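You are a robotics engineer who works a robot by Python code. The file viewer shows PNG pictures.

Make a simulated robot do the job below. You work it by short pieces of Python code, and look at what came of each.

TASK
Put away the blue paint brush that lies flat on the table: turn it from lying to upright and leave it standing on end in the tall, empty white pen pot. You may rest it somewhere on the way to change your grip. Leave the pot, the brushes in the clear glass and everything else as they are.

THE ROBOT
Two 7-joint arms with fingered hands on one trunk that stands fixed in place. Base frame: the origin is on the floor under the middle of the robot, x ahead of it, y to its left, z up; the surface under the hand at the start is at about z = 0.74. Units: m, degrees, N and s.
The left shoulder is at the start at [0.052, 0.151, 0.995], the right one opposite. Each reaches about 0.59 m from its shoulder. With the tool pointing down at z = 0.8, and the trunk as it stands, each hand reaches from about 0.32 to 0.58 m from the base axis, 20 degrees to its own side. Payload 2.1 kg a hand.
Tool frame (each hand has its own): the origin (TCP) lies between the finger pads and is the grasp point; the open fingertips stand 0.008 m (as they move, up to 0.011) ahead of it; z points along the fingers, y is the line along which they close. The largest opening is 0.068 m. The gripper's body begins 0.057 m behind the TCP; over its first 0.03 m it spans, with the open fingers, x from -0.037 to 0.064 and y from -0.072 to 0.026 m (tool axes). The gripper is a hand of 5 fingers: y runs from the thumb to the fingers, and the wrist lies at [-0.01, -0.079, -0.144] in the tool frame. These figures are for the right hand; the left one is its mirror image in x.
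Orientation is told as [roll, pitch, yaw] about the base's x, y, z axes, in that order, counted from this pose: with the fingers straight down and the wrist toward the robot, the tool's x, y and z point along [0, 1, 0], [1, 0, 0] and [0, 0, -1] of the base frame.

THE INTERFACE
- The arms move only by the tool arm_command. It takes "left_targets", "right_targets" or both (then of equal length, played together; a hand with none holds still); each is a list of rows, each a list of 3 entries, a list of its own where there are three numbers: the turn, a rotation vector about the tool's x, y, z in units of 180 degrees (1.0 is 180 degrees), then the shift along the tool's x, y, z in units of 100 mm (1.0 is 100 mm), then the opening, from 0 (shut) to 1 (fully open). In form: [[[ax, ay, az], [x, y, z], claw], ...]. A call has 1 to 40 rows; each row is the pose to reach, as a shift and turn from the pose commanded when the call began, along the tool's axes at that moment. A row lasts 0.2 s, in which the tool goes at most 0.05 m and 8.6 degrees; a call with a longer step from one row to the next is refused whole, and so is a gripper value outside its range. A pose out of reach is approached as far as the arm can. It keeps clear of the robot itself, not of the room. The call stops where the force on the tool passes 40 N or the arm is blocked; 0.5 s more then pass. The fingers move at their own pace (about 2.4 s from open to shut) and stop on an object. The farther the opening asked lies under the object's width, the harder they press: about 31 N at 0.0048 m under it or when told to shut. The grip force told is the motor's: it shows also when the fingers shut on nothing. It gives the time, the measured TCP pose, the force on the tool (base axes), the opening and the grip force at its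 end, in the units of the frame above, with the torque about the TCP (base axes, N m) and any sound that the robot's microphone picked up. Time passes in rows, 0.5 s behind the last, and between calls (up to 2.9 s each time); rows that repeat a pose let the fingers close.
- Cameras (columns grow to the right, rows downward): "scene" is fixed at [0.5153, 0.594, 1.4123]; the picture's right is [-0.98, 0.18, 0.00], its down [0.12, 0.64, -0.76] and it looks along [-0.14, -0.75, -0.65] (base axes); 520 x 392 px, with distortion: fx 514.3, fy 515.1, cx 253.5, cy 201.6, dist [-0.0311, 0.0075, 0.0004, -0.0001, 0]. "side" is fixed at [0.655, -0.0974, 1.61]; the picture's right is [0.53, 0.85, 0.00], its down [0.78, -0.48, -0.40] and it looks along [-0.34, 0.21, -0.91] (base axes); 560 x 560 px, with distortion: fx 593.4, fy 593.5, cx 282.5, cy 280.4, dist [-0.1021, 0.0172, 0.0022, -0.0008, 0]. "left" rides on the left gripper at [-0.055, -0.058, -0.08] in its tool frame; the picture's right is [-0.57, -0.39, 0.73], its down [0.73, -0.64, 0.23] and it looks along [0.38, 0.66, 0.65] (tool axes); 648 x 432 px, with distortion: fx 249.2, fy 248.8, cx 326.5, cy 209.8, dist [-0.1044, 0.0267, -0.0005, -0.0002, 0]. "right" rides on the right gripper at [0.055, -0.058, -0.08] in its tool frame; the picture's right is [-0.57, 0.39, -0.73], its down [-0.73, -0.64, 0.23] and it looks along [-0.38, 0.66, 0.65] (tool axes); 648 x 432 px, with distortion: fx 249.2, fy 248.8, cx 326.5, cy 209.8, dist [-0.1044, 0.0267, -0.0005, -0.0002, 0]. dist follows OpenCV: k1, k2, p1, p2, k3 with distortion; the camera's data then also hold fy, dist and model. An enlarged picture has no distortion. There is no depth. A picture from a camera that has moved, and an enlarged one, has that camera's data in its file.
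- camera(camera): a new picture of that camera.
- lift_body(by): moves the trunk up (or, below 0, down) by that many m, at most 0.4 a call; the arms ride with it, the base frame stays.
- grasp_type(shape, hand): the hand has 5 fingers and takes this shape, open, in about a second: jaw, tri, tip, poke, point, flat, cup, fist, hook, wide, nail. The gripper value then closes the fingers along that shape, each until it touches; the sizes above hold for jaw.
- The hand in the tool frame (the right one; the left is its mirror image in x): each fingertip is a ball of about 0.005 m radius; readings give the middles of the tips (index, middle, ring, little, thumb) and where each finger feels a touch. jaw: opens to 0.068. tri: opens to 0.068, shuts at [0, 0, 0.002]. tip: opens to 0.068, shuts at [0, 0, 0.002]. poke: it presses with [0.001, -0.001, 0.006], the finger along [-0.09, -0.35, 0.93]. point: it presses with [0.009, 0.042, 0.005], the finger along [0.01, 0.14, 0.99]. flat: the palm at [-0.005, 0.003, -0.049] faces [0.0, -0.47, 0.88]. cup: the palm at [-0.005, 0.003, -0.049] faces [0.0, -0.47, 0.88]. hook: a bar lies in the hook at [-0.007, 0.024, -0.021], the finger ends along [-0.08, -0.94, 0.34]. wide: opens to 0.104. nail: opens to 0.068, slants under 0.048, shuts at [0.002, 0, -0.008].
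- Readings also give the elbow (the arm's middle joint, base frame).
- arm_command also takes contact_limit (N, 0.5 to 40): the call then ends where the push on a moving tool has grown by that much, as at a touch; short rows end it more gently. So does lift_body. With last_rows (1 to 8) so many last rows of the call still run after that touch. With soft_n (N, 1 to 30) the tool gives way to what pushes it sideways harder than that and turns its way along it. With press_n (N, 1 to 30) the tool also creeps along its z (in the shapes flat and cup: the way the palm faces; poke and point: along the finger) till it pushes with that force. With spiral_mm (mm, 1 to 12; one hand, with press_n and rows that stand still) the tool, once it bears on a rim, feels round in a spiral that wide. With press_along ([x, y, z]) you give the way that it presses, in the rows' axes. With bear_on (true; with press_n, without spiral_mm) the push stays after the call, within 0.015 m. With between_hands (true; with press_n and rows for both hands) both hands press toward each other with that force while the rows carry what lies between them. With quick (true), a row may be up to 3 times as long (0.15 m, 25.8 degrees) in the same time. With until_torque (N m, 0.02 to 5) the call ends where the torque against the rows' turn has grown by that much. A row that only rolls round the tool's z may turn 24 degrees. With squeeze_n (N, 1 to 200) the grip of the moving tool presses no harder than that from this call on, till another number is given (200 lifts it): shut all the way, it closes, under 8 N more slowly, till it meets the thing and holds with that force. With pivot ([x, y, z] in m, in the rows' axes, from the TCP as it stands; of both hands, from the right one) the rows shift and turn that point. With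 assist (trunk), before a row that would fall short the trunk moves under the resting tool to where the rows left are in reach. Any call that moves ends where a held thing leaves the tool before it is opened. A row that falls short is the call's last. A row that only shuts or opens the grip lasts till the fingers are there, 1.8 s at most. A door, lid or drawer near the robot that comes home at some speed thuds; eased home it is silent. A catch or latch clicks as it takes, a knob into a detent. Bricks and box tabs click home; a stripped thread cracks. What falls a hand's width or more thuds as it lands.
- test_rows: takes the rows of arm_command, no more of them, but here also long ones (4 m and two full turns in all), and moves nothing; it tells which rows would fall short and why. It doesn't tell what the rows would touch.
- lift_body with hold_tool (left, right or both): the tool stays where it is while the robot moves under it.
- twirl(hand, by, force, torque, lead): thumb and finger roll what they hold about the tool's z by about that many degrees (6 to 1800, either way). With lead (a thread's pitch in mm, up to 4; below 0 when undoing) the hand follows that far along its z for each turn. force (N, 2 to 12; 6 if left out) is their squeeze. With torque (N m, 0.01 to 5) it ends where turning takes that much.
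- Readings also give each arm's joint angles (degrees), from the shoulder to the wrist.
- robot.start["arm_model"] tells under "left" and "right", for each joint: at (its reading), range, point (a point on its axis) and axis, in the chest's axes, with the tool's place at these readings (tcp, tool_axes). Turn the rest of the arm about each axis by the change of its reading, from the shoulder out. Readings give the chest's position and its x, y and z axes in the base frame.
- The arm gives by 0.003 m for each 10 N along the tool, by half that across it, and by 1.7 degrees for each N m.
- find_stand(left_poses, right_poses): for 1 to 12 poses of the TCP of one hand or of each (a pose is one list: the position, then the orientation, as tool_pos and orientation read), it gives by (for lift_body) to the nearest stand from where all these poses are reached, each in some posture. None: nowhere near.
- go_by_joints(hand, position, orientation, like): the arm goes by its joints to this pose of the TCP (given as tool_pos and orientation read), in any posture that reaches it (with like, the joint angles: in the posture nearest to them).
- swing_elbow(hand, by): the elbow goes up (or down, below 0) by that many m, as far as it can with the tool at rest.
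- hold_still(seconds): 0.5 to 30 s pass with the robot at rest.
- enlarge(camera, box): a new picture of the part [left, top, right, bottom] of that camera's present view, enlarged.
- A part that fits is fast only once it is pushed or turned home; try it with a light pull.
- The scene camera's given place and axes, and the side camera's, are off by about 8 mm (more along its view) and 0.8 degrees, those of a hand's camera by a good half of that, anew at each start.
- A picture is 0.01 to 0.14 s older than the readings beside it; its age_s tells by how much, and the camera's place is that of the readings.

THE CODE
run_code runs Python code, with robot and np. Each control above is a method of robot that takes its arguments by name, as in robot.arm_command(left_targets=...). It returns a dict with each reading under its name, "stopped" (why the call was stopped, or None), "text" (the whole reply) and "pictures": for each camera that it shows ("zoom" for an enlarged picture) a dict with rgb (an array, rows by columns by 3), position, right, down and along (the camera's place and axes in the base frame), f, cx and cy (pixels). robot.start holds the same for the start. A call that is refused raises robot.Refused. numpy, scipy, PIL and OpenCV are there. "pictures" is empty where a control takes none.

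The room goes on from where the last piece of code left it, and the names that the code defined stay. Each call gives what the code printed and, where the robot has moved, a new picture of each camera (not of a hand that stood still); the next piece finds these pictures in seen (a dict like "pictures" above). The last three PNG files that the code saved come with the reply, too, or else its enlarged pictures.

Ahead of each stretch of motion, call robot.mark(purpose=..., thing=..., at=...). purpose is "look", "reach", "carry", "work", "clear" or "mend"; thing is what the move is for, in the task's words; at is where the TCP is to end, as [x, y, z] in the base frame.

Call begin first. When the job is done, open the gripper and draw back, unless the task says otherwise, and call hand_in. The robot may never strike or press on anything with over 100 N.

Request:
begin()

```text
The code runs in /workdir/runs/start0.
time: 0.0
left_tool_pos: [0.3575, 0.2127, 1.1457]
left_orientation: [0.0, 0.0, 0.0]
left_force: [0.6, 0.0, 0.0]
left_ft_torque: [-0.01, 0.02, -0.01]
left_opening: 0.0679
left_grip_force: 0.1
left_shape: jaw
left_fingertips: [[-0.0041, 0.0381, 0.0028], [0.0071, 0.0397, 0.0036], [0.0182, 0.0387, 0.0002], [0.0285, 0.0369, -0.0119], [-0.0004, -0.0394, 0.0012]]
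left_joint angles: [138.2, 41.5, -64.9, 68.5, 81.5, -115.8, 25.5]
left_elbow: [0.1831, 0.2782, 1.1183]
right_tool_pos: [0.4003, -0.1053, 1.0689]
right_orientation: [-0.1, 0.1, 0.0]
right_force: [0.0, 1.2, -0.2]
right_ft_torque: [0.05, 0.0, 0.01]
right_opening: 0.0678
right_grip_force: 0.1
right_shape: jaw
right_fingertips: [[0.0042, 0.0385, 0.0016], [-0.0063, 0.0392, 0.0029], [-0.0175, 0.0389, 0.0001], [-0.0265, 0.037, -0.0122], [-0.0001, -0.0392, 0.0017]]
right_joint angles: [112.8, 26.1, -49.4, 84.5, 64.3, -115.9, 44.9]
right_elbow: [0.2487, -0.2326, 1.0588]
trunk travel left (down, up): [-0.236, 0.667]
chest position: [0.0371, 0.0015, 0.997]
chest axes: [[0.9889, -0.0003, -0.1489], [0.0002, 1.0, -0.0006], [0.1489, 0.0005, 0.9889]]
at 0 s; pictures: scene, right, left, side
```

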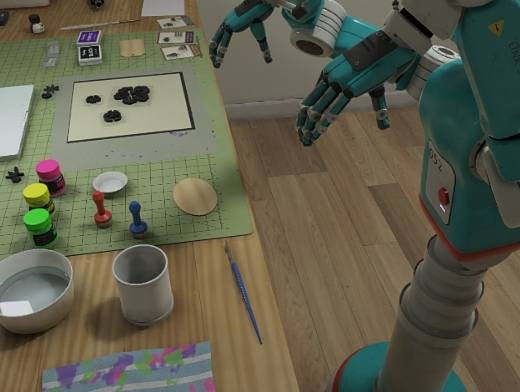

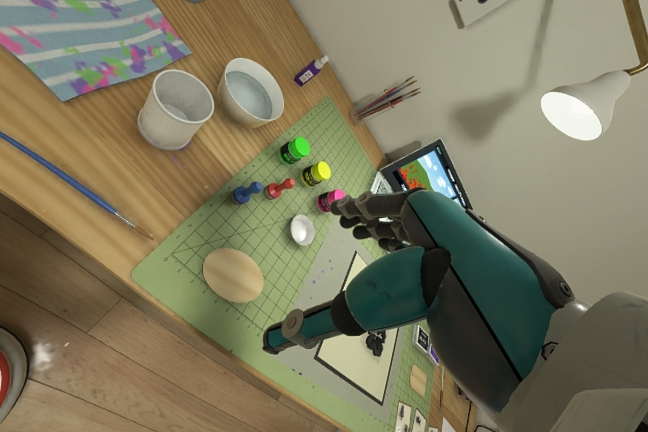

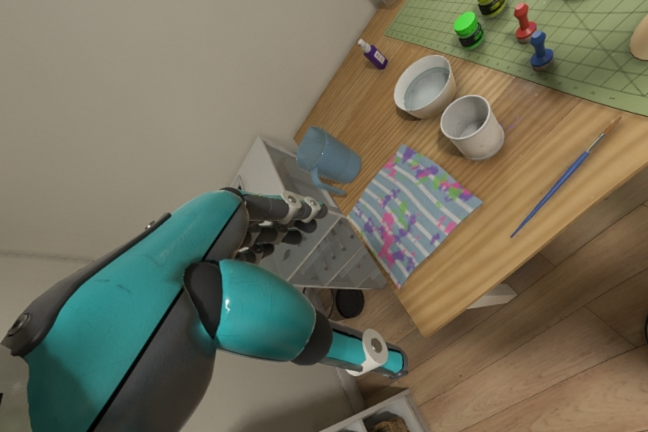

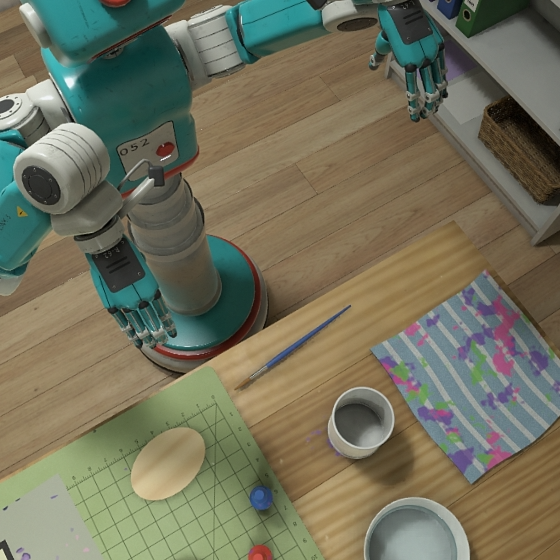

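```python
import json
print(robot.start.keys())
for k,v in robot.start['pictures'].items():
    print(k,{a:(b if a!='rgb' else b.shape) for a,b in v.items()})
print(robot.start['arm_model'])
from PIL import Image
Z={}
Z['side_b']=robot.enlarge(camera='side',box=[220,280,370,430])['pictures']['zoom']
Z['side_p']=robot.enlarge(camera='side',box=[310,375,410,475])['pictures']['zoom']
Z['scene_b']=robot.enlarge(camera='scene',box=[170,230,310,350])['pictures']['zoom']
for k,v in Z.items():
    print(k,{a:(b if a!='rgb' else b.shape) for a,b in v.items()})
    Image.fromarray(v['rgb']).save(k+'.png')
```

```text
dict_keys(['stopped', 'text', 'time', 'left_tool_pos', 'left_orientation', 'left_force', 'left_ft_torque', 'left_opening', 'left_grip_force', 'left_shape', 'left_fingertips', 'left_joint angles', 'left_elbow', 'right_tool_pos', 'right_orientation', 'right_force', 'right_ft_torque', 'right_opening', 'right_grip_force', 'right_shape', 'right_fingertips', 'right_joint angles', 'right_elbow', 'trunk travel left (down, up)', 'chest position', 'chest axes', 'pictures', 'arm_model'])
scene {'position': array([0.5153, 0.594 , 1.4123]), 'right': array([-0.9839,  0.1789,  0.    ]), 'down': array([ 0.1166,  0.6415, -0.7582]), 'along': array([-0.1356, -0.746 , -0.652 ]), 'f': 514.3, 'cx': 253.5, 'cy': 201.6, 'fy': 515.1, 'dist': array([-0.0311,  0.0075,  0.0004, -0.0001,  0.    ]), 'model': 'radial', 'age_s': 0.043, 'rgb': (392, 520, 3)}
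right {'position': array([ 0.3458, -0.0497,  1.1474]), 'right': array([ 0.3883, -0.5659,  0.7273]), 'down': array([-0.6406, -0.7331, -0.2285]), 'along': array([ 0.6625, -0.3773, -0.6472]), 'f': 249.2, 'cx': 326.5, 'cy': 209.8, 'fy': 248.8, 'dist': array([-0.1044,  0.0267, -0.0005, -0.0002,  0.    ]), 'model': 'radial', 'age_s': 0.033, 'rgb': (432, 648, 3)}
left {'position': array([0.3014, 0.1582, 1.2267]), 'right': array([-0.3889, -0.5668, -0.7263]), 'down': array([-0.6396,  0.7335, -0.23  ]), 'along': array([ 0.663 ,  0.3751, -0.6478]), 'f': 249.2, 'cx': 326.5, 'cy': 209.8, 'fy': 248.8, 'dist': array([-0.1044,  0.0267, -0.0005, -0.0002,  0.    ]), 'model': 'radial', 'age_s': 0.03, 'rgb': (432, 648, 3)}
side {'position': array([ 0.655 , -0.0974,  1.61  ]), 'right': array([0.5258, 0.8506, 0.    ]), 'down': array([ 0.7777, -0.4808, -0.4049]), 'along': array([-0.3444,  0.2129, -0.9144]), 'f': 593.4, 'cx': 282.5, 'cy': 280.4, 'fy': 593.5, 'dist': array([-0.1021,  0.0172,  0.0022, -0.0008,  0.    ]), 'model': 'radial', 'age_s': 0.031, 'rgb': (560, 560, 3)}
{'left': {'at': [138.25, 41.49, -64.88, 68.47, 81.5, -115.75, 25.49], 'range': [[-66.0, 170.0], [-23.0, 147.0], [-147.0, 147.0], [2.0, 144.0], [-164.0, 164.0], [-115.0, 115.0], [-172.0, 172.0]], 'point': [[0.015, 0.0911, -0.0002], [0.015, 0.1503, -0.0002], [0.0475, 0.1937, 0.0366], [0.1253, 0.2777, 0.141], [0.1528, 0.2746, 0.2046], [0.1878, 0.2214, 0.3259], [0.2272, 0.2214, 0.2876]], 'axis': [[0.0001, -1.0, -0.0006], [-0.7493, -0.0004, 0.6622], [-0.496, -0.6622, -0.5617], [0.8647, -0.3177, -0.389], [-0.2556, 0.3883, -0.8854], [-0.2998, -0.9025, -0.3092], [-0.7168, -0.0008, 0.6973]], 'slides': [False, False, False, False, False, False, False], 'tcp': [0.2881, 0.2116, 0.1959], 'tool_axes': [[-0.0003, 1.0, 0.0009], [0.9883, 0.0001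, 0.1528], [0.1528, 0.0009, -0.9883]]}, 'right': {'at': [112.79, 26.15, -49.36, 84.47, 64.3, -115.86, 44.88], 'range': [[-66.0, 170.0], [-23.0, 147.0], [-147.0, 147.0], [2.0, 144.0], [-164.0, 164.0], [-115.0, 115.0], [-172.0, 172.0]], 'point': [[0.015, -0.0922, -0.0003], [0.015, -0.1514, -0.0004], [0.0691, -0.1803, 0.0227], [0.1967, -0.2304, 0.095], [0.2259, -0.2022, 0.1512], [0.244, -0.1152, 0.2555], [0.2834, -0.1151, 0.2171]], 'axis': [[0.0001, -1.0, -0.0006], [0.392, 0.0005, -0.92], [0.8259, -0.4408, 0.3516], [-0.5614, -0.585, 0.5853], [0.1316, 0.6352, 0.7611], [0.4927, -0.7081, 0.5058], [0.7167, 0.0004, -0.6974]], 'slides': [False, False, False, False, False, False, False], 'tcp': [0.3442, -0.1052, 0.1254], 'tool_axes': [[-0.0008, 1.0, -0.0002], [0.9883, 0.0008, 0.1526], [0.1526, -0.0001, -0.9883]]}}
side_b {'position': array([ 0.655 , -0.0974,  1.61  ]), 'right': array([0.5258, 0.8506, 0.    ]), 'down': array([ 0.7777, -0.4808, -0.4049]), 'along': array([-0.3444,  0.2129, -0.9144]), 'f': 2200.1, 'cx': 232.9, 'cy': 1.5, 'age_s': 0.031, 'rgb': (560, 560, 3)}
side_p {'position': array([ 0.655 , -0.0974,  1.61  ]), 'right': array([0.5258, 0.8506, 0.    ]), 'down': array([ 0.7777, -0.4808, -0.4049]), 'along': array([-0.3444,  0.2129, -0.9144]), 'f': 3242.1, 'cx': -149.1, 'cy': -517.6, 'age_s': 0.031, 'rgb': (560, 560, 3)}
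scene_b {'position': array([0.5153, 0.594 , 1.4123]), 'right': array([-0.9839,  0.1789,  0.    ]), 'down': array([ 0.1166,  0.6415, -0.7582]), 'along': array([-0.1356, -0.746 , -0.652 ]), 'f': 1674.9, 'cx': 303.9, 'cy': -92.4, 'age_s': 0.043, 'rgb': (392, 520, 3)}
at 0 s; pictures: side_b.png, side_p.png, scene_b.png
```

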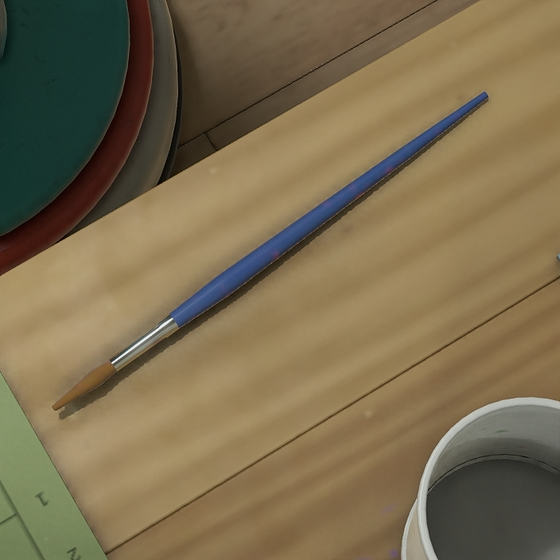

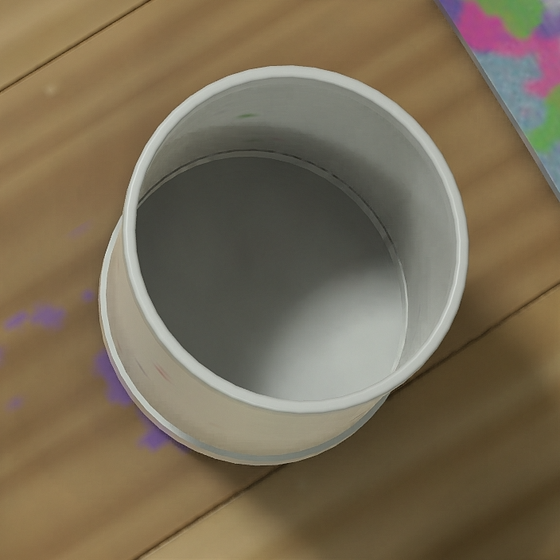

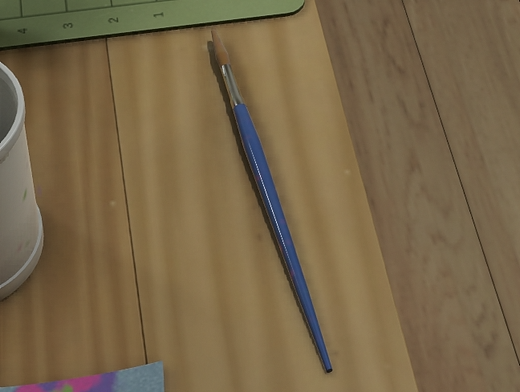

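```python
Z['scene_p']=robot.enlarge(camera='scene',box=[80,235,210,333])['pictures']['zoom']
Z['left_b']=robot.enlarge(camera='left',box=[420,90,645,240])['pictures']['zoom']
Z['right_b']=robot.enlarge(camera='right',box=[0,60,285,250])['pictures']['zoom']
for k in ['scene_p','left_b','right_b']:
    v=Z[k]
    print(k,{a:(b if a!='rgb' else b.shape) for a,b in v.items()})
    Image.fromarray(v['rgb']).save(k+'.png')
```

```text
scene_p {'position': array([0.5153, 0.594 , 1.4123]), 'right': array([-0.9839,  0.1789,  0.    ]), 'down': array([ 0.1166,  0.6415, -0.7582]), 'along': array([-0.1356, -0.746 , -0.652 ]), 'f': 2043.6, 'cx': 692.7, 'cy': -132.4, 'age_s': 0.043, 'rgb': (392, 520, 3)}
left_b {'position': array([0.3014, 0.1582, 1.2267]), 'right': array([-0.3889, -0.5668, -0.7263]), 'down': array([-0.6396,  0.7335, -0.23  ]), 'along': array([ 0.663 ,  0.3751, -0.6478]), 'f': 621.3, 'cx': -237.2, 'cy': 341.3, 'age_s': 0.03, 'rgb': (436, 648, 3)}
right_b {'position': array([ 0.3458, -0.0497,  1.1474]), 'right': array([ 0.3883, -0.5659,  0.7273]), 'down': array([-0.6406, -0.7331, -0.2285]), 'along': array([ 0.6625, -0.3773, -0.6472]), 'f': 502.8, 'cx': 732.1, 'cy': 339.1, 'age_s': 0.033, 'rgb': (436, 648, 3)}
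at 0 s; pictures: scene_p.png, left_b.png, right_b.png
```

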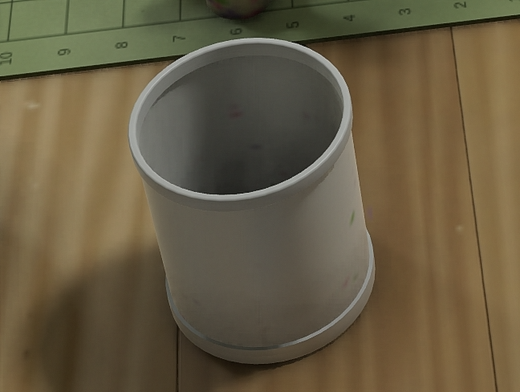

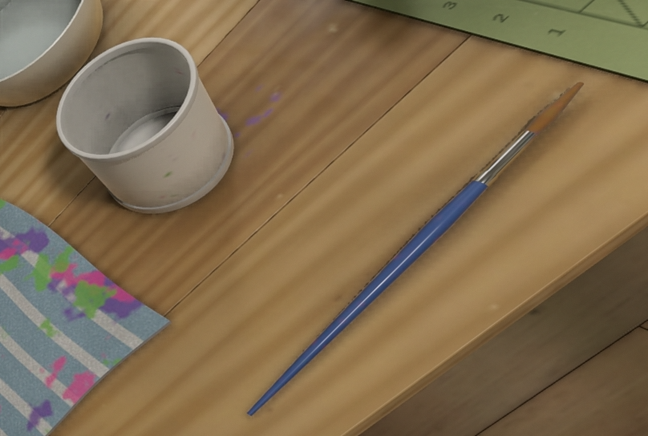

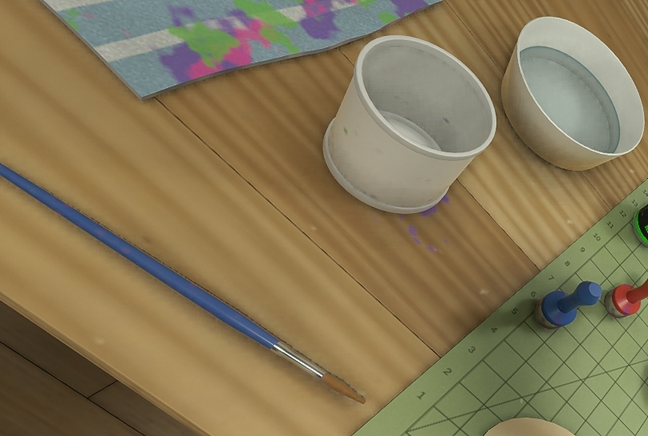

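```python
import cv2
from scipy.optimize import least_squares
from scipy.spatial.transform import Rotation as Rot
def ray(c,uv):
    u,v=uv
    if 'dist' in c:
        K=np.array([[c['f'],0,c['cx']],[0,c['fy'],c['cy']],[0,0,1]])
        p=cv2.undistortPointsIter(np.array([[[u,v]]],float),K,np.array(c['dist']),None,None,(cv2.TERM_CRITERIA_COUNT|cv2.TERM_CRITERIA_EPS,100,1e-9))[0,0]
    else:
        p=[(u-c['cx'])/c['f'],(v-c['cy'])/c['f']]
    d=np.array(c['right'])*p[0]+np.array(c['down'])*p[1]+np.array(c['along'])
    return np.array(c['position']),d/np.linalg.norm(d)
def proj(c,P):
    P=np.atleast_2d(P)-c['position']
    x=P@c['right'];y=P@c['down'];z=P@c['along']
    x=x/z;y=y/z
    if 'dist' in c:
        k1,k2,p1,p2,k3=c['dist'];r2=x*x+y*y
        s=1+k1*r2+k2*r2**2
        x,y=x*s+2*p1*x*y+p2*(r2+2*x*x),y*s+p1*(r2+2*y*y)+2*p2*x*y
        return np.stack([x*c['f']+c['cx'],y*c['fy']+c['cy']],-1)
    return np.stack([x*c['f']+c['cx'],y*c['f']+c['cy']],-1)
def tri(obs):
    A=np.zeros((3,3));b=np.zeros(3);R=[]
    for c,uv in obs:
        o,d=ray(c,uv);M=np.eye(3)-np.outer(d,d);A+=M;b+=M@o;R.append((M,o))
    P=np.linalg.solve(A,b)
    return P,[np.round(M@(P-o)*1000,1) for M,o in R]
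def onz(c,uv,z):
    o,d=ray(c,uv);return o+d*(z-o[2])/d[2]
np.set_printoptions(precision=4,suppress=True,linewidth=150)
pts={'tip':[('side_b',(53,408)),('scene_b',(213,28)),('left_b',(582,83)),('right_b',(364,402))],
'ferr':[('side_b',(174,321)),('scene_b',(239,106)),('left_b',(480,183)),('right_b',(275,345))],
'ferr2':[('side_b',(113,366)),('scene_b',(225,66)),('left_b',(530,131)),('right_b',(325,377))],
'end':[('side_b',(487,95)),('scene_b',(328,371)),('left_b',(249,413))],
'cloth':[('scene_b',(162,362)),('left_b',(170,321)),('right_b',(141,99))],
'seam':[('side_b',(107,554)),('scene_b',(107,38)),('left_b',(471,35)),('right_b',(441,358))],
'spot':[('side_b',(369,414)),('scene_b',(112,203)),('left_b',(279,196)),('right_b',(286,228))],
}
for k,o in pts.items():
    print(k,*tri([(Z[a],b) for a,b in o]))
    print('   ',[onz(Z[a],b,0.745)[:2] for a,b in o])
rim={'side_p':[(280,66),(468,240),(310,412),(123,225),(170,112),(405,112),(430,349),(180,358)],
'scene_p':[(255,38),(352,105),(225,201),(129,130),(165,68),(320,56),(315,168),(160,187)],
'left_b':[(150,38),(197,75),(105,160),(56,120),(85,64),(165,133)],
'right_b':[(395,35),(496,120),(455,158),(355,70),(390,130),(455,57)]}
for k,o in rim.items():
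    for z in [0.82,0.83,0.84,0.85]:
        P=np.array([onz(Z[k],p,z)[:2] for p in o])
        r=least_squares(lambda q:np.linalg.norm(P-q[:2],axis=1)-q[2],[*P.mean(0),0.04])
        print(k,z,r.x,np.abs(r.fun).max().round(4))
```

```text
tip [ 0.4416 -0.0591  0.7543] [array([-2.6, -8.9,  0.1]), array([-5.3,  4.1, -3.6]), array([ 8.9, -3.6,  4.1]), array([-1. ,  8.4, -0.6])]
    [array([ 0.4419, -0.0497]), array([ 0.4456, -0.0762]), array([ 0.4342, -0.0579]), array([ 0.4451, -0.0679])]
ferr [ 0.4362 -0.0015  0.7516] [array([ -2.4, -10.2,  -0.6]), array([-5. ,  4.3, -3.4]), array([ 8.4, -3.5,  3.4]), array([-1. ,  9.3,  0.7])]
    [array([0.4368, 0.0095]), array([ 0.44  , -0.0149]), array([0.4286, 0.0009]), array([ 0.4385, -0.0102])]
ferr2 [ 0.4394 -0.0318  0.7524] [array([ -2.3, -10.3,  -0.3]), array([-4.9,  3.8, -3.1]), array([ 8. , -3.3,  3.5]), array([-0.9,  9.8, -0. ])]
    [array([ 0.4398, -0.0208]), array([ 0.4432, -0.0457]), array([ 0.4325, -0.03  ]), array([ 0.4421, -0.0415])]
end [0.4202 0.1654 0.752 ] [array([-4.1, -4.8, -0.4]), array([-5.3,  3.8, -1.8]), array([9.5, 1. , 2.2])]
    [array([0.4223, 0.1725]), array([0.4243, 0.1558]), array([0.4118, 0.1645])]
cloth [0.4949 0.1409 0.7396] [array([-4.3,  5.1, -3.4]), array([ 5.5, -8.4,  2.2]), array([-1.1,  3.3,  1.1])]
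    [array([0.4993, 0.1372]), array([0.4865, 0.1494]), array([0.4937, 0.1346])]
seam [ 0.4999 -0.07    0.746 ] [array([-2.7, -9.6,  0.1]), array([-5.3,  4. , -4. ]), array([ 7.9, -2.9,  4.5]), array([ 0.1,  8.5, -0.6])]
    [array([ 0.5025, -0.0604]), array([ 0.5051, -0.079 ]), array([ 0.4906, -0.0655]), array([ 0.5004, -0.0786])]
spot [0.5051 0.0479 0.7424] [array([-4.6, -8.2, -0.7]), array([-8.3,  6.5, -5.4]), array([ 4.8, -1.6,  2.3]), array([8.1, 3.3, 3.7])]
    [array([0.51  , 0.0558]), array([0.5133, 0.0391]), array([0.4983, 0.0506]), array([0.4947, 0.0432])]
side_p 0.82 [0.5829 0.0733 0.0414] 0.0004
side_p 0.83 [0.5838 0.0711 0.0409] 0.0004
side_p 0.84 [0.5847 0.069  0.0403] 0.0004
side_p 0.85 [0.5856 0.0668 0.0398] 0.0004
scene_p 0.82 [0.5922 0.0309 0.0426] 0.0007
scene_p 0.83 [0.5909 0.0404 0.0419] 0.0007
scene_p 0.84 [0.5896 0.0499 0.0412] 0.0007
scene_p 0.85 [0.5883 0.0594 0.0405] 0.0007
left_b 0.82 [0.5882 0.0593 0.0429] 0.0009
left_b 0.83 [0.5812 0.0618 0.0418] 0.0009
left_b 0.84 [0.5741 0.0642 0.0408] 0.0008
left_b 0.85 [0.5671 0.0666 0.0397] 0.0008
right_b 0.82 [0.5949 0.0557 0.0422] 0.0003
right_b 0.83 [0.5873 0.0525 0.0409] 0.0003
right_b 0.84 [0.5797 0.0493 0.0396] 0.0003
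right_b 0.85 [0.5721 0.0461 0.0383] 0.0003
at 0 s; pictures: none, as the robot has not moved
```

```python
Z['right_g']=robot.enlarge(camera='right',box=[320,60,440,140])['pictures']['zoom']
Z['side_lh']=robot.enlarge(camera='side',box=[350,15,470,135])['pictures']['zoom']
Z['scene_lh']=robot.enlarge(camera='scene',box=[280,50,410,150])['pictures']['zoom']
for k in ['right_g','side_lh','scene_lh']:
    v=Z[k]
    Image.fromarray(v['rgb']).save(k+'.png')
```

```text
at 0 s; pictures: right_g.png, side_lh.png, scene_lh.png
```

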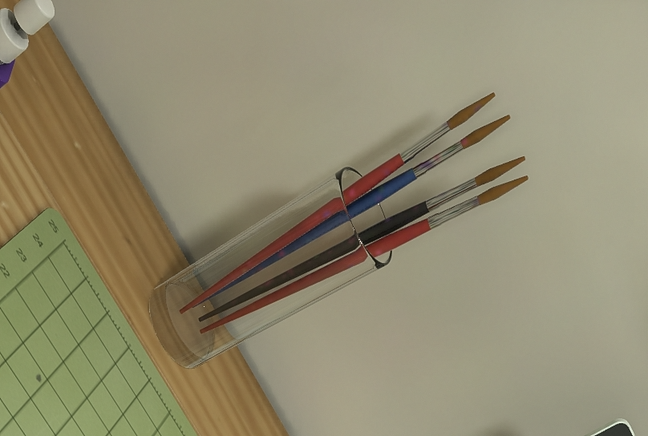

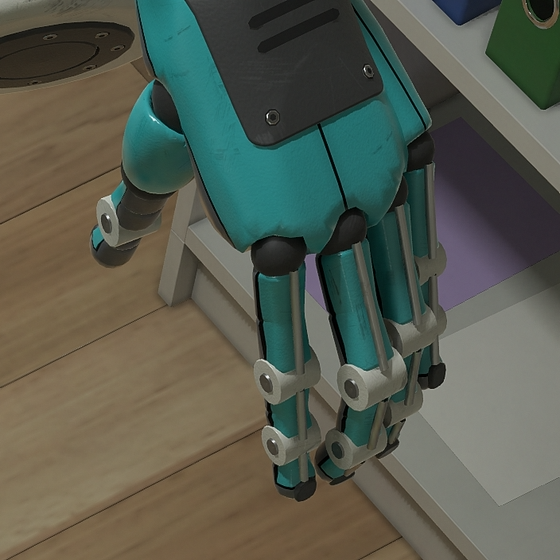

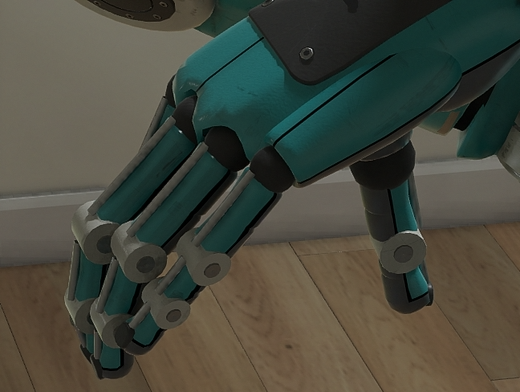

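```python
R0=np.array([[0,1,0],[1,0,0],[0,0,-1.]]).T
def o2R(o): return Rot.from_euler('xyz',o,degrees=True).as_matrix()@R0
def R2o(R): return Rot.from_matrix(R@R0.T).as_euler('xyz',degrees=True)
S=robot.start
def tipsW(S,h): return np.array(S[h+'_tool_pos'])+np.array(S[h+'_fingertips'])@o2R(S[h+'_orientation']).T
print(proj(Z['side_lh'],tipsW(S,'left')));print(proj(Z['scene_lh'],tipsW(S,'left')))
print(proj(S['pictures']['left'],tipsW(S,'left')));print(proj(S['pictures']['right'],tipsW(S,'right')))
for k in S['pictures']: Z[k+'_0']=S['pictures'][k]
CN=['side','scene','left','right']
def corr(c,q):
    c=dict(c);M=np.array([c['right'],c['down'],c['along']]).T
    c['position']=np.array(c['position'])+M@q[:3]
    M=M@Rot.from_rotvec(q[3:]).as_matrix()
    c['right'],c['down'],c['along']=M.T
    return c
pts['spot']=pts['spot'][:3]
known=[('side_lh',(110,248),tipsW(S,'left')[4]),('side_lh',(295,482),tipsW(S,'left')[0]),('scene_lh',(408,293),tipsW(S,'left')[4])]
base={'side_p':[(99,300),(110,360),(165,432),(250,465),(330,448),(375,415)],
'scene_p':[(167,295),(190,340),(260,364),(330,343),(365,305),(375,265)],
'left_b':[(233,145),(215,187),(150,213),(120,205),(185,207)],
'right_b':[(323,148),(340,185),(400,213),(435,204),(365,203)]}
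def circ_res(c,uvs,cen,z,r):
    P=np.array([onz(c,p,z)[:2] for p in uvs]);return np.linalg.norm(P-cen,axis=1)-r
def BA(tablez=(0.74,0.005)):
    names=list(pts)
    x0=np.concatenate([np.zeros(24),[0.583,0.056,0.835,0.041,0.74,0.042]]+[tri([(Z[a],b) for a,b in pts[n]])[0] for n in names])
    def C(k,x): i=CN.index(k.split('_')[0]);return corr(Z[k],x[6*i:6*i+6])
    def f(x):
        r=[]
        for i in range(4):
            s=1 if i<2 else 0.55
            r+=list(x[6*i:6*i+3]/(s*np.array([.005,.005,.008])))+list(x[6*i+3:6*i+6]/(s*np.radians(.5)))
        for j,n in enumerate(names):
            P=x[30+3*j:33+3*j]
            for a,b in pts[n]: r+=list((proj(C(a,x),P)[0]-b)/1.5)
            if n.startswith(('seam','spot')): r.append((P[2]-x[28])/0.001)
        for a,b,P in known: r+=list((proj(C(a,x),P)[0]-b)/(0.002*Z[a]['f']/np.linalg.norm(P-Z[a]['position'])))
        for k,o in rim.items(): r+=list(circ_res(C(k,x),o,x[24:26],x[26],x[27])/0.001)
        for k,o in base.items(): r+=list(circ_res(C(k,x),o,x[24:26],x[28]+0.001,x[29])/0.0015)
        r.append((x[28]-tablez[0])/tablez[1])
        return np.array(r)
    r=least_squares(f,x0,x_scale=0.01);x=r.x
    sd=np.sqrt(np.diag(np.linalg.inv(r.jac.T@r.jac)))
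    print('cost',r.cost,len(r.fun),np.abs(r.fun).max())
    for i in range(4): print(CN[i],x[6*i:6*i+3]*1000,np.degrees(x[6*i+3:6*i+6]))
    print('pot',x[24:30],sd[24:30])
    P={n:x[30+3*j:33+3*j] for j,n in enumerate(names)}
    for j,n in enumerate(names): print(n,P[n],sd[30+3*j:33+3*j])
    return {CN[i]:x[6*i:6*i+6] for i in range(4)},x[24:30],P
Q,pot,PT=BA()
print(np.linalg.norm(PT['tip']-PT['end']))
# width profile of brush
from scipy.ndimage import map_coordinates
c=corr(Z['side_b'],Q['side']);im=c['rgb'].astype(float)
u=(PT['tip']-PT['end']);L=np.linalg.norm(u);u/=L
for s in np.arange(0.004,0.17,0.01):
    P=PT['end']+u*s;n=np.cross(u,P-c['position']);n/=np.linalg.norm(n)
    t=np.arange(-0.01,0.01,0.0001);uv=proj(c,P+t[:,None]*n)
    b=map_coordinates(im[...,2]-im[...,0],[uv[:,1],uv[:,0]],order=1)
    m=t[b>-5];print(round(s,3),round(m.max()-m.min(),4),round(m.mean(),4))
```

```text
[[259.0787 488.9978]
 [302.6296 475.1974]
 [342.6007 441.4584]
 [386.8823 379.9362]
 [ 75.1534 252.1702]]
[[106.1738 354.3231]
 [111.472  384.1006]
 [129.0437 398.6261]
 [153.0406 379.5312]
 [419.6336 325.2116]]
[[318.5332 202.4496]
 [307.6112 215.7203]
 [293.2369 229.5626]
 [267.1194 240.8288]
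 [390.3868 345.341 ]]
[[339.4129 203.117 ]
 [348.4311 216.9503]
 [362.6821 230.5201]
 [388.507  240.4171]
 [266.4436 351.8312]]
cost 15.859199009321344 133 2.2234382712654037
side [-2.0134  1.2251 -5.1024] [-0.1433 -0.6429 -0.046 ]
scene [2.9332 6.8692 4.3854] [-0.1243  0.2364 -0.4954]
left [ 0.1811 -3.7196  2.0648] [ 0.1309  0.0209 -0.1599]
right [-0.9287 -1.7314 -9.7831] [-0.0776 -0.1652  0.2045]
pot [0.5825 0.0594 0.8347 0.0409 0.7372 0.041 ] [0.0023 0.0019 0.0027 0.0003 0.0034 0.0005]
tip [ 0.4396 -0.0621  0.7446] [0.002  0.0023 0.0036]
ferr [ 0.4339 -0.0029  0.744 ] [0.0019 0.002  0.0035]
ferr2 [ 0.4373 -0.0337  0.7441] [0.0019 0.0021 0.0036]
end [0.4175 0.1617 0.7392] [0.0018 0.0018 0.0035]
cloth [0.4919 0.1459 0.7419] [0.002  0.0018 0.0034]
seam [ 0.4988 -0.0727  0.737 ] [0.0022 0.0024 0.0035]
spot [0.5063 0.0452 0.7371] [0.0021 0.002  0.0034]
0.22493634131725707
0.004 0.0031 -0.0007
0.014 0.0037 -0.0007
0.024 0.0043 -0.0007
0.034 0.005 -0.0006
0.044 0.0055 -0.0006
0.054 0.0053 -0.0009
0.064 0.0063 -0.0006
0.074 0.0065 -0.0007
0.084 0.0069 -0.0006
0.094 0.0073 -0.0006
0.104 0.0077 -0.0005
0.114 0.0079 -0.0006
0.124 0.0084 -0.0004
0.134 0.0088 -0.0004
0.144 0.0087 -0.0004
0.154 0.008 -0.0003
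0.164 0.0072 -0.0003
at 0 s; pictures: none, as the robot has not moved
```

```python
u=(PT['tip']-PT['end']);u/=np.linalg.norm(u)
G=PT['end']+u*0.138;yawg=np.degrees(np.arctan2(u[0],-u[1]));print(G,yawg)
def row(p0,Rr0,p,R,claw):
    return [list(map(float,Rot.from_matrix(Rr0.T@R).as_rotvec()/np.pi)),list(map(float,Rr0.T@(np.array(p)-p0)/0.1)),float(claw)]
p0=np.array(S['left_tool_pos']);Rs=o2R(S['left_orientation'])
for yw in [20,35,50,65]:
    poses=[[G[0],G[1],0.80,0,0,yawg],[G[0],G[1],0.742,0,0,yawg],[G[0],G[1],0.80,0,0,yawg],[0.48,0.05,0.93,-45,0,(yw+yawg)/2],[0.583,0.059,1.0,-90,0,yw],[0.583,0.059,0.88,-90,0,yw]]
    print(yw,robot.find_stand(left_poses=[list(map(float,p)) for p in poses])['text'])
    print(robot.test_rows(left_targets=[row(p0,Rs,p[:3],o2R(p[3:]),0.5) for p in poses])['text'])
```

```text
[0.4311 0.0244 0.7425] 5.621491670697124
20 by: None
left hand would fall short: row 6 (row 6: the arm is stretched; short by 0.004 m and 0.0 degrees; another posture of the arm reaches the last pose; with assist the robot looks for a place from which the rows are in reach)
left fingertips at the last pose, as now bent (base frame): [[0.618, 0.07, 0.885], [0.619, 0.069, 0.874], [0.618, 0.072, 0.863], [0.612, 0.083, 0.853], [0.545, 0.044, 0.881]]
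35 by: -0.1
every row is in reach
left fingertips at the last pose, as now bent (base frame): [[0.613, 0.079, 0.885], [0.615, 0.079, 0.874], [0.613, 0.081, 0.863], [0.605, 0.09, 0.853], [0.55, 0.035, 0.881]]
50 by: -0.1
every row is in reach
left fingertips at the last pose, as now bent (base frame): [[0.607, 0.086, 0.885], [0.608, 0.087, 0.874], [0.606, 0.089, 0.863], [0.596, 0.095, 0.853], [0.557, 0.028, 0.881]]
65 by: -0.1
every row is in reach
left fingertips at the last pose, as now bent (base frame): [[0.599, 0.092, 0.885], [0.6, 0.093, 0.874], [0.598, 0.094, 0.863], [0.586, 0.097, 0.853], [0.566, 0.023, 0.881]]
at 0 s; pictures: scene, side
```

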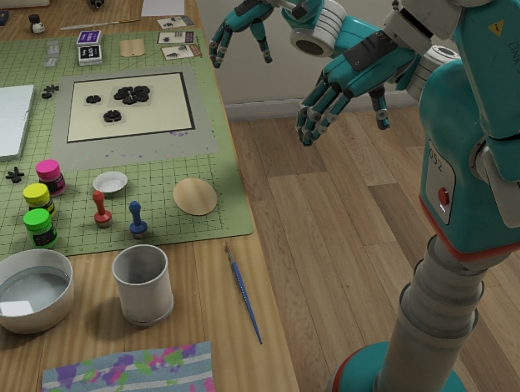

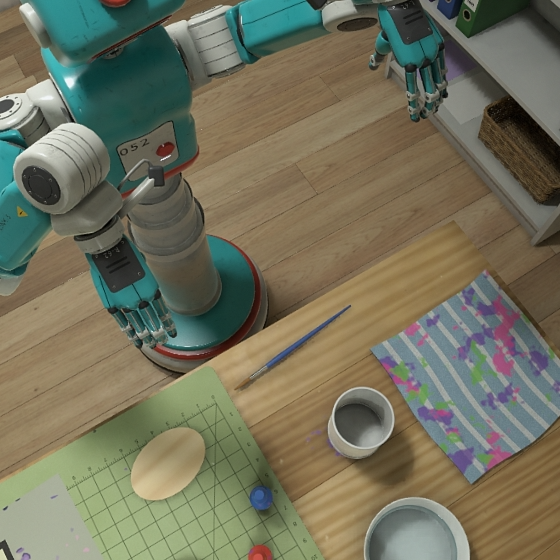

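```python
from scipy.spatial.transform import Slerp
def mj(t): return t*t*(3-2*t)
pre=np.array([G[0],G[1],0.782]);Rg=o2R([0,0,yawg])
robot.mark(purpose='reach',thing='blue paint brush',at=[float(G[0]),float(G[1]),0.745])
r=robot.grasp_type(shape='nail',hand='left');print(r['text'])
cp=np.array(r['left_tool_pos']);cR=o2R(r['left_orientation'])
def line(p1,R1,c0,c1,n):
    sl=Slerp([0,1],Rot.from_matrix([cR,R1]))
    return [row(cp,cR,cp+(p1-cp)*mj(t),sl(mj(t)).as_matrix(),c0+(c1-c0)*min(1,t*1.3)) for t in np.arange(1,n+1)/n]
rows=line(pre,Rg,1,0.31,16)
t=robot.test_rows(left_targets=rows);print(t['text'])
if 'every row' in t['text']:
    r=robot.arm_command(left_targets=rows);print(r['text']);cp,cR=pre,Rg
```

```text
time: 0.9
left_tool_pos: [0.3578, 0.2128, 1.1454]
left_orientation: [0.0, 0.0, 0.0]
left_force: [-1.0, 0.1, 0.2]
left_ft_torque: [-0.04, 0.01, 0.0]
left_opening: 0.0679
left_grip_force: 0.0
left_shape: nail
left_fingertips: [[0.0001, 0.0382, 0.0], [0.0059, -0.0018, -0.0278], [0.0174, -0.0056, -0.033], [0.0243, -0.0062, -0.0373], [-0.0003, -0.0379, -0.0012]]
left_joint angles: [138.2, 41.5, -64.9, 68.4, 81.5, -115.7, 25.5]
left_elbow: [0.1831, 0.2782, 1.1183]
right_tool_pos: [0.4007, -0.1054, 1.0686]
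right_orientation: [-0.1, 0.1, 0.0]
right_force: [0.0, -0.5, 0.4]
right_ft_torque: [-0.03, 0.01, 0.01]
right_opening: 0.0678
right_grip_force: 0.1
right_shape: jaw
right_fingertips: [[0.0042, 0.0385, 0.0016], [-0.0063, 0.0392, 0.0029], [-0.0175, 0.0389, 0.0001], [-0.0265, 0.037, -0.0122], [-0.0001, -0.0392, 0.0017]]
right_joint angles: [112.8, 26.1, -49.4, 84.4, 64.3, -115.8, 44.8]
right_elbow: [0.2487, -0.2326, 1.0588]
trunk travel left (down, up): [-0.236, 0.667]
chest position: [0.0371, 0.0015, 0.997]
chest axes: [[0.9889, 0.0, -0.1488], [-0.0001, 1.0, -0.0006], [0.1488, 0.0006, 0.9889]]
every row is in reach
left fingertips at the last pose, as now bent (base frame): [[0.467, 0.028, 0.783], [0.426, 0.03, 0.811], [0.422, 0.04, 0.816], [0.421, 0.047, 0.82], [0.391, 0.02, 0.784]]
time: 4.7
left_tool_pos: [0.4301, 0.0251, 0.7832]
left_orientation: [0.2, 0.0, 5.6]
left_force: [-0.2, 1.4, -0.3]
left_ft_torque: [-0.03, -0.02, -0.02]
left_opening: 0.0212
left_grip_force: 0.0
left_shape: nail
left_fingertips: [[-0.0007, 0.0157, -0.0078], [0.007, -0.0018, -0.0307], [0.018, -0.0051, -0.0359], [0.0237, -0.0049, -0.0417], [-0.001, -0.0158, -0.0077]]
left_joint angles: [92.6, 21.7, -99.0, 93.5, 46.1, -74.6, 87.2]
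left_elbow: [0.2626, 0.2096, 0.9696]
right_tool_pos: [0.4033, -0.1041, 1.0673]
right_orientation: [-0.1, 0.1, 0.0]
right_force: [0.1, 0.3, -0.4]
right_ft_torque: [0.0, -0.02, -0.02]
right_opening: 0.0678
right_grip_force: 0.1
right_shape: jaw
right_fingertips: [[0.0042, 0.0385, 0.0016], [-0.0063, 0.0392, 0.0029], [-0.0175, 0.0389, 0.0001], [-0.0265, 0.037, -0.0122], [-0.0001, -0.0392, 0.0017]]
right_joint angles: [112.9, 26.1, -49.3, 84.4, 64.3, -116.0, 44.8]
right_elbow: [0.2487, -0.2326, 1.0588]
left joints allow a turn about the tool's z of: [110.0, -80.0]
trunk travel left (down, up): [-0.236, 0.667]
chest position: [0.0367, 0.0003, 0.9968]
chest axes: [[0.9887, 0.0, -0.1498], [0.0, 1.0, 0.0003], [0.1498, -0.0003, 0.9887]]
at 5 s; pictures: scene, left, side
```

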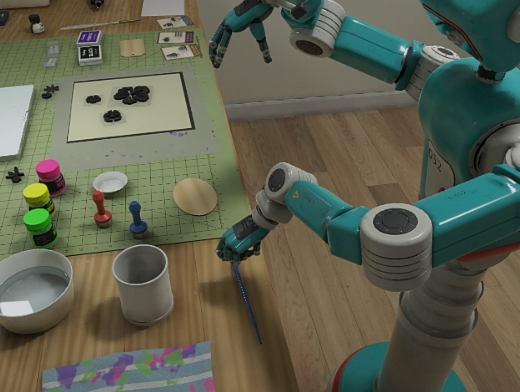

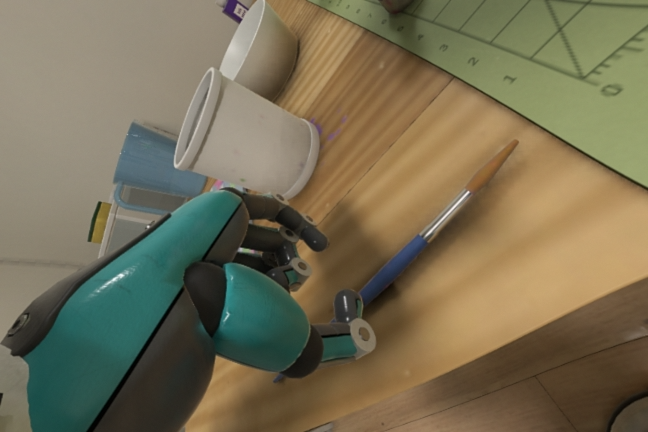

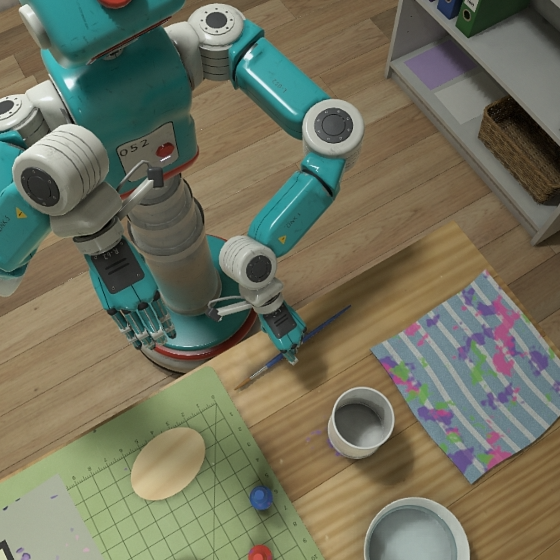

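```python
S1=r
Z['left_1']=seen['left']
Z['left_1b']=robot.enlarge(camera='left',box=[260,120,560,340])['pictures']['zoom']
Z['side_1b']=robot.enlarge(camera='side',box=[245,295,340,390])['pictures']['zoom']
Z['right_1b']=robot.enlarge(camera='right',box=[0,110,195,240])['pictures']['zoom']
from PIL import ImageDraw
def show(k,P=None,name=None):
    c=corr(Z[k],Q[k.split('_')[0]]);im=Image.fromarray(c['rgb']);d=ImageDraw.Draw(im)
    if P is not None:
        uv=proj(c,np.array(P));print(k,uv.round(1).tolist())
        for a,b in uv: d.ellipse([a-2,b-2,a+2,b+2],outline=(255,0,0))
    im.save((name or k)+'.png')
T=tipsW(S1,'left')
for k in ['left_1b','side_1b','right_1b']: show(k,[T[0],T[4],PT['tip'],PT['ferr'],PT['ferr2'],G])
```

```text
left_1b [[130.4, 232.9], [184.8, 341.7], [519.8, 47.2], [332.5, 228.6], [419.3, 142.4], [269.9, 292.2]]
side_1b [[246.9, 348.4], [169.0, 251.5], [-62.5, 557.6], [127.3, 419.9], [30.3, 492.7], [212.5, 358.6]]
right_1b [[366.7, 230.0], [288.2, 284.9], [513.7, 413.8], [387.8, 330.8], [456.6, 374.9], [321.8, 288.6]]
at 5 s; pictures: left_1b.png, side_1b.png, right_1b.png
```

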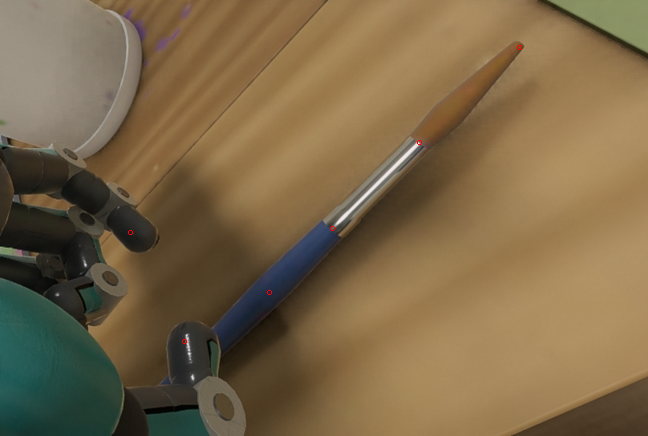

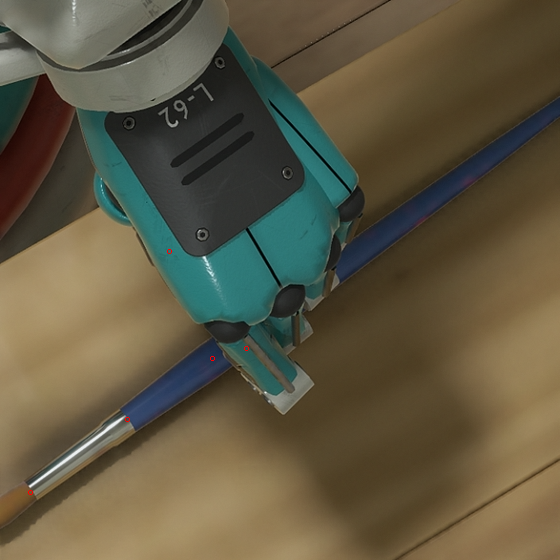

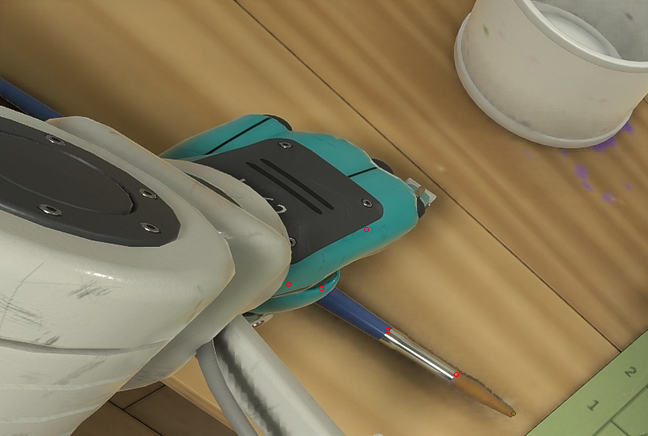

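```python
pts['tip'].append(('left_1b',(520,45)));pts['ferr'].append(('left_1b',(332,229)));pts['ferr2'].append(('left_1b',(421,143)))
pts['seam'].append(('left_1',(453,77)))
known+=[('left_1b',(138,234),T[0]),('left_1b',(191,344),T[4])]
Q,pot,PT=BA()
u=(PT['tip']-PT['end']);u/=np.linalg.norm(u)
G=PT['end']+u*0.138;print(G,np.degrees(np.arctan2(u[0],-u[1])))
th=np.linspace(0,2*np.pi,24,endpoint=False)
def ring(z,r): return np.stack([pot[0]+r*np.cos(th),pot[1]+r*np.sin(th),z+0*th],-1)
Z['left_1p']=robot.enlarge(camera='left',box=[130,50,370,210])['pictures']['zoom']
show('left_1p',np.vstack([ring(pot[2],pot[3]),ring(pot[4],pot[5])]))
```

```text
cost 17.32548954373009 145 2.292035273278835
side [-2.0247  0.9691 -4.0601] [-0.1343 -0.61   -0.0641]
scene [3.2413 6.9099 5.2543] [-0.0772  0.2053 -0.4399]
left [-0.9353 -3.7817  2.9382] [ 0.1837  0.1029 -0.1716]
right [ -0.7403  -2.372  -10.085 ] [-0.0335 -0.1508  0.2279]
pot [0.5823 0.0597 0.8364 0.0408 0.7394 0.0409] [0.0014 0.0014 0.0016 0.0002 0.0019 0.0004]
tip [ 0.4399 -0.0613  0.7468] [0.0013 0.0014 0.002 ]
ferr [ 0.4341 -0.0024  0.7457] [0.0012 0.0013 0.0018]
ferr2 [ 0.4375 -0.0331  0.7455] [0.0013 0.0014 0.0019]
end [0.4179 0.1618 0.7411] [0.0013 0.0014 0.002 ]
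cloth [0.4921 0.146  0.7437] [0.0014 0.0015 0.002 ]
seam [ 0.499  -0.0719  0.7394] [0.0014 0.0015 0.0019]
spot [0.5064 0.0456 0.7392] [0.0014 0.0015 0.0019]
[0.4315 0.0245 0.7446] 5.628116429319307
left_1p [[189.1, 142.5], [178.0, 171.0], [167.7, 200.4], [158.6, 229.6], [151.0, 257.3], [145.3, 282.5], [141.9, 303.8], [141.1, 319.7], [143.2, 328.9], [148.7, 329.8], [157.4, 321.2], [169.1, 302.5], [183.0, 274.2], [198.1, 238.1], [212.8, 197.5], [225.5, 156.7], [234.8, 120.0], [239.9, 91.1], [240.7, 72.2], [237.5, 63.9], [231.0, 65.6], [222.1, 76.1], [211.7, 93.5], [200.5, 116.2], [429.1, 261.1], [417.3, 281.5], [407.8, 303.6], [401.0, 326.3], [397.3, 348.7], [396.9, 369.5], [399.9, 387.7], [406.6, 402.2], [416.7, 411.7], [429.9, 415.1], [445.7, 411.7], [462.9, 400.9], [480.3, 383.0], [496.2, 359.2], [509.1, 331.3], [517.6, 302.1], [521.0, 274.3], [519.0, 250.4], [512.3, 232.5], [501.6, 221.4], [488.2, 217.6], [473.2, 220.6], [457.7, 229.5], [442.8, 243.4]]
at 5 s; pictures: left_1p.png
```

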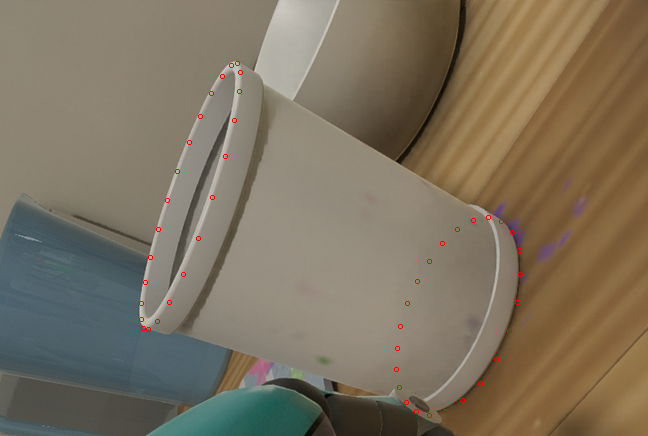

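```python
def brief(r):
    print('stopped',r['stopped'])
    for l in r['text'].split('\n'):
        if not l.startswith(('right','chest','trunk')): print(l)
cp=np.array(r['left_tool_pos']);cR=o2R(r['left_orientation'])
tgt=np.array([G[0],G[1],0.7425])
robot.mark(purpose='reach',thing='blue paint brush',at=[float(G[0]),float(G[1]),0.738])
r=robot.arm_command(left_targets=line(tgt,Rg,0.31,0.31,5));brief(r)
still=lambda c,n:[[[0,0,0],[0,0,0],c]]*n
if r['stopped'] is None:
    r=robot.arm_command(left_targets=still(0.31,3),press_n=3);brief(r)
Z['left_2b']=robot.enlarge(camera='left',box=[260,180,470,330])['pictures']['zoom']
T=tipsW(r,'left');show('left_2b',[T[0],T[4],G,PT['ferr']])
```

```text
stopped None
time: 6.8
left_tool_pos: [0.4297, 0.0238, 0.7413]
left_orientation: [0.2, 0.0, 5.6]
left_force: [0.0, 0.7, 0.6]
left_ft_torque: [0.02, -0.01, 0.01]
left_opening: 0.0212
left_grip_force: 0.1
left_shape: nail
left_fingertips: [[-0.0007, 0.0157, -0.0078], [0.007, -0.0018, -0.0307], [0.018, -0.0051, -0.0359], [0.0237, -0.0049, -0.0417], [-0.001, -0.0158, -0.0077]]
left_joint angles: [86.3, 19.7, -101.1, 88.6, 39.9, -70.3, 89.1]
left_elbow: [0.263, 0.1986, 0.9449]
left joints allow a turn about the tool's z of: [50.0, -70.0]
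stopped None
time: 7.7
left_tool_pos: [0.4296, 0.0233, 0.739]
left_orientation: [0.2, 0.0, 5.6]
left_force: [-0.2, 0.1, -0.9]
left_mean force: [-0.23, 0.03, -0.27]
left_ft_torque: [-0.05, 0.01, -0.02]
left_opening: 0.0212
left_grip_force: 0.1
left_shape: nail
left_fingertips: [[-0.0007, 0.0157, -0.0078], [0.007, -0.0018, -0.0307], [0.018, -0.0051, -0.0359], [0.0237, -0.0049, -0.0417], [-0.001, -0.0158, -0.0077]]
left_joint angles: [86.0, 19.5, -101.2, 88.4, 39.6, -70.2, 89.3]
left_elbow: [0.2599, 0.2, 0.9431]
left joints allow a turn about the tool's z of: [50.0, -70.0]
left_2b [[180.5, 173.4], [266.8, 341.8], [217.1, 247.6], [321.9, 121.1]]
at 8 s; pictures: scene, left, side, left_2b.png
```

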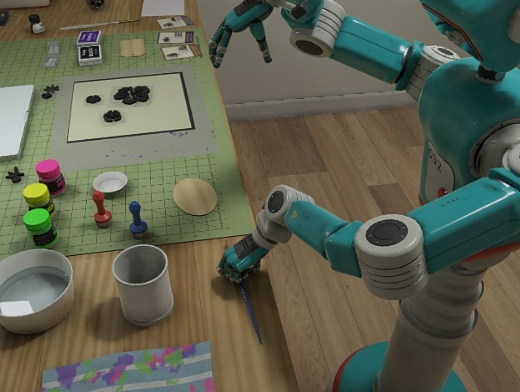

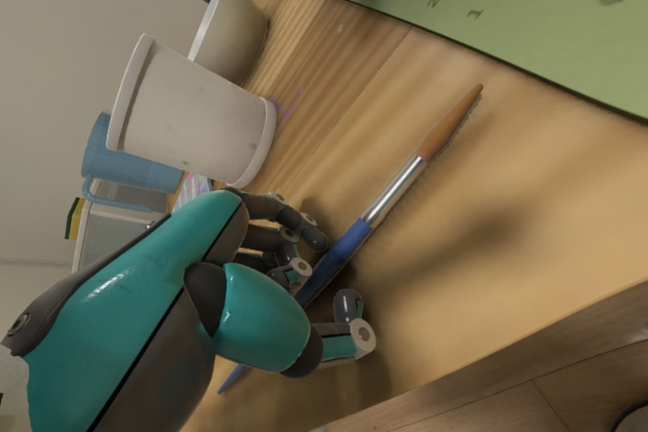

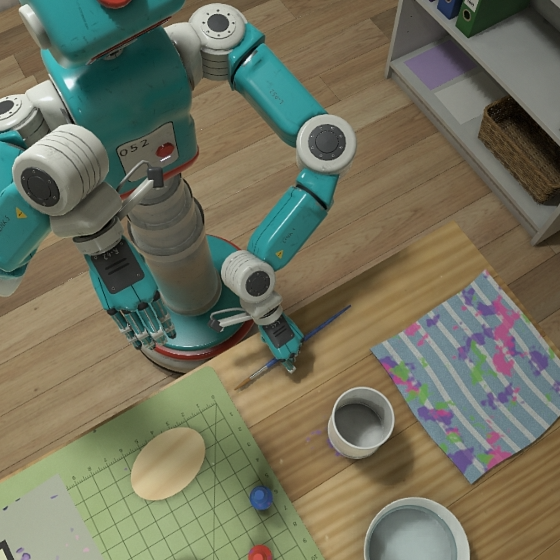

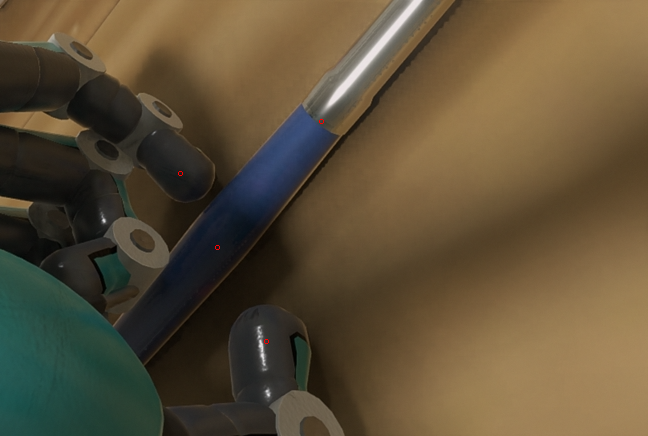

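```python
r=robot.arm_command(left_targets=[[[0,0,0],[0,0.015,0],0.31]]*6,press_n=3);brief(r)
Z['left_2b']=robot.enlarge(camera='left',box=[260,180,470,330])['pictures']['zoom']
T=tipsW(r,'left');show('left_2b',[T[0],T[4],G,PT['ferr']])
```

```text
stopped None
time: 9.1
left_tool_pos: [0.4319, 0.0236, 0.7384]
left_orientation: [0.1, -0.1, 5.6]
left_force: [1.0, 0.7, 3.9]
left_mean force: [0.37, 0.19, 2.72]
left_ft_torque: [0.0, -0.02, 0.04]
left_opening: 0.0221
left_grip_force: 0.0
left_shape: nail
left_fingertips: [[-0.0007, 0.0157, -0.0078], [0.007, -0.0018, -0.0307], [0.018, -0.0051, -0.0359], [0.0237, -0.0049, -0.0417], [-0.001, -0.0158, -0.0077]]
left_touch: [[-0.003, 0.0132, -0.0029], -, -, -, -]
left_joint angles: [85.6, 19.3, -101.2, 87.5, 39.3, -69.6, 89.0]
left_elbow: [0.2591, 0.2018, 0.9397]
left joints allow a turn about the tool's z of: [50.0, -70.0]
left_2b [[179.5, 165.6], [265.7, 332.8], [219.6, 250.8], [327.4, 122.0]]
at 9 s; pictures: scene, side, left_2b.png
```

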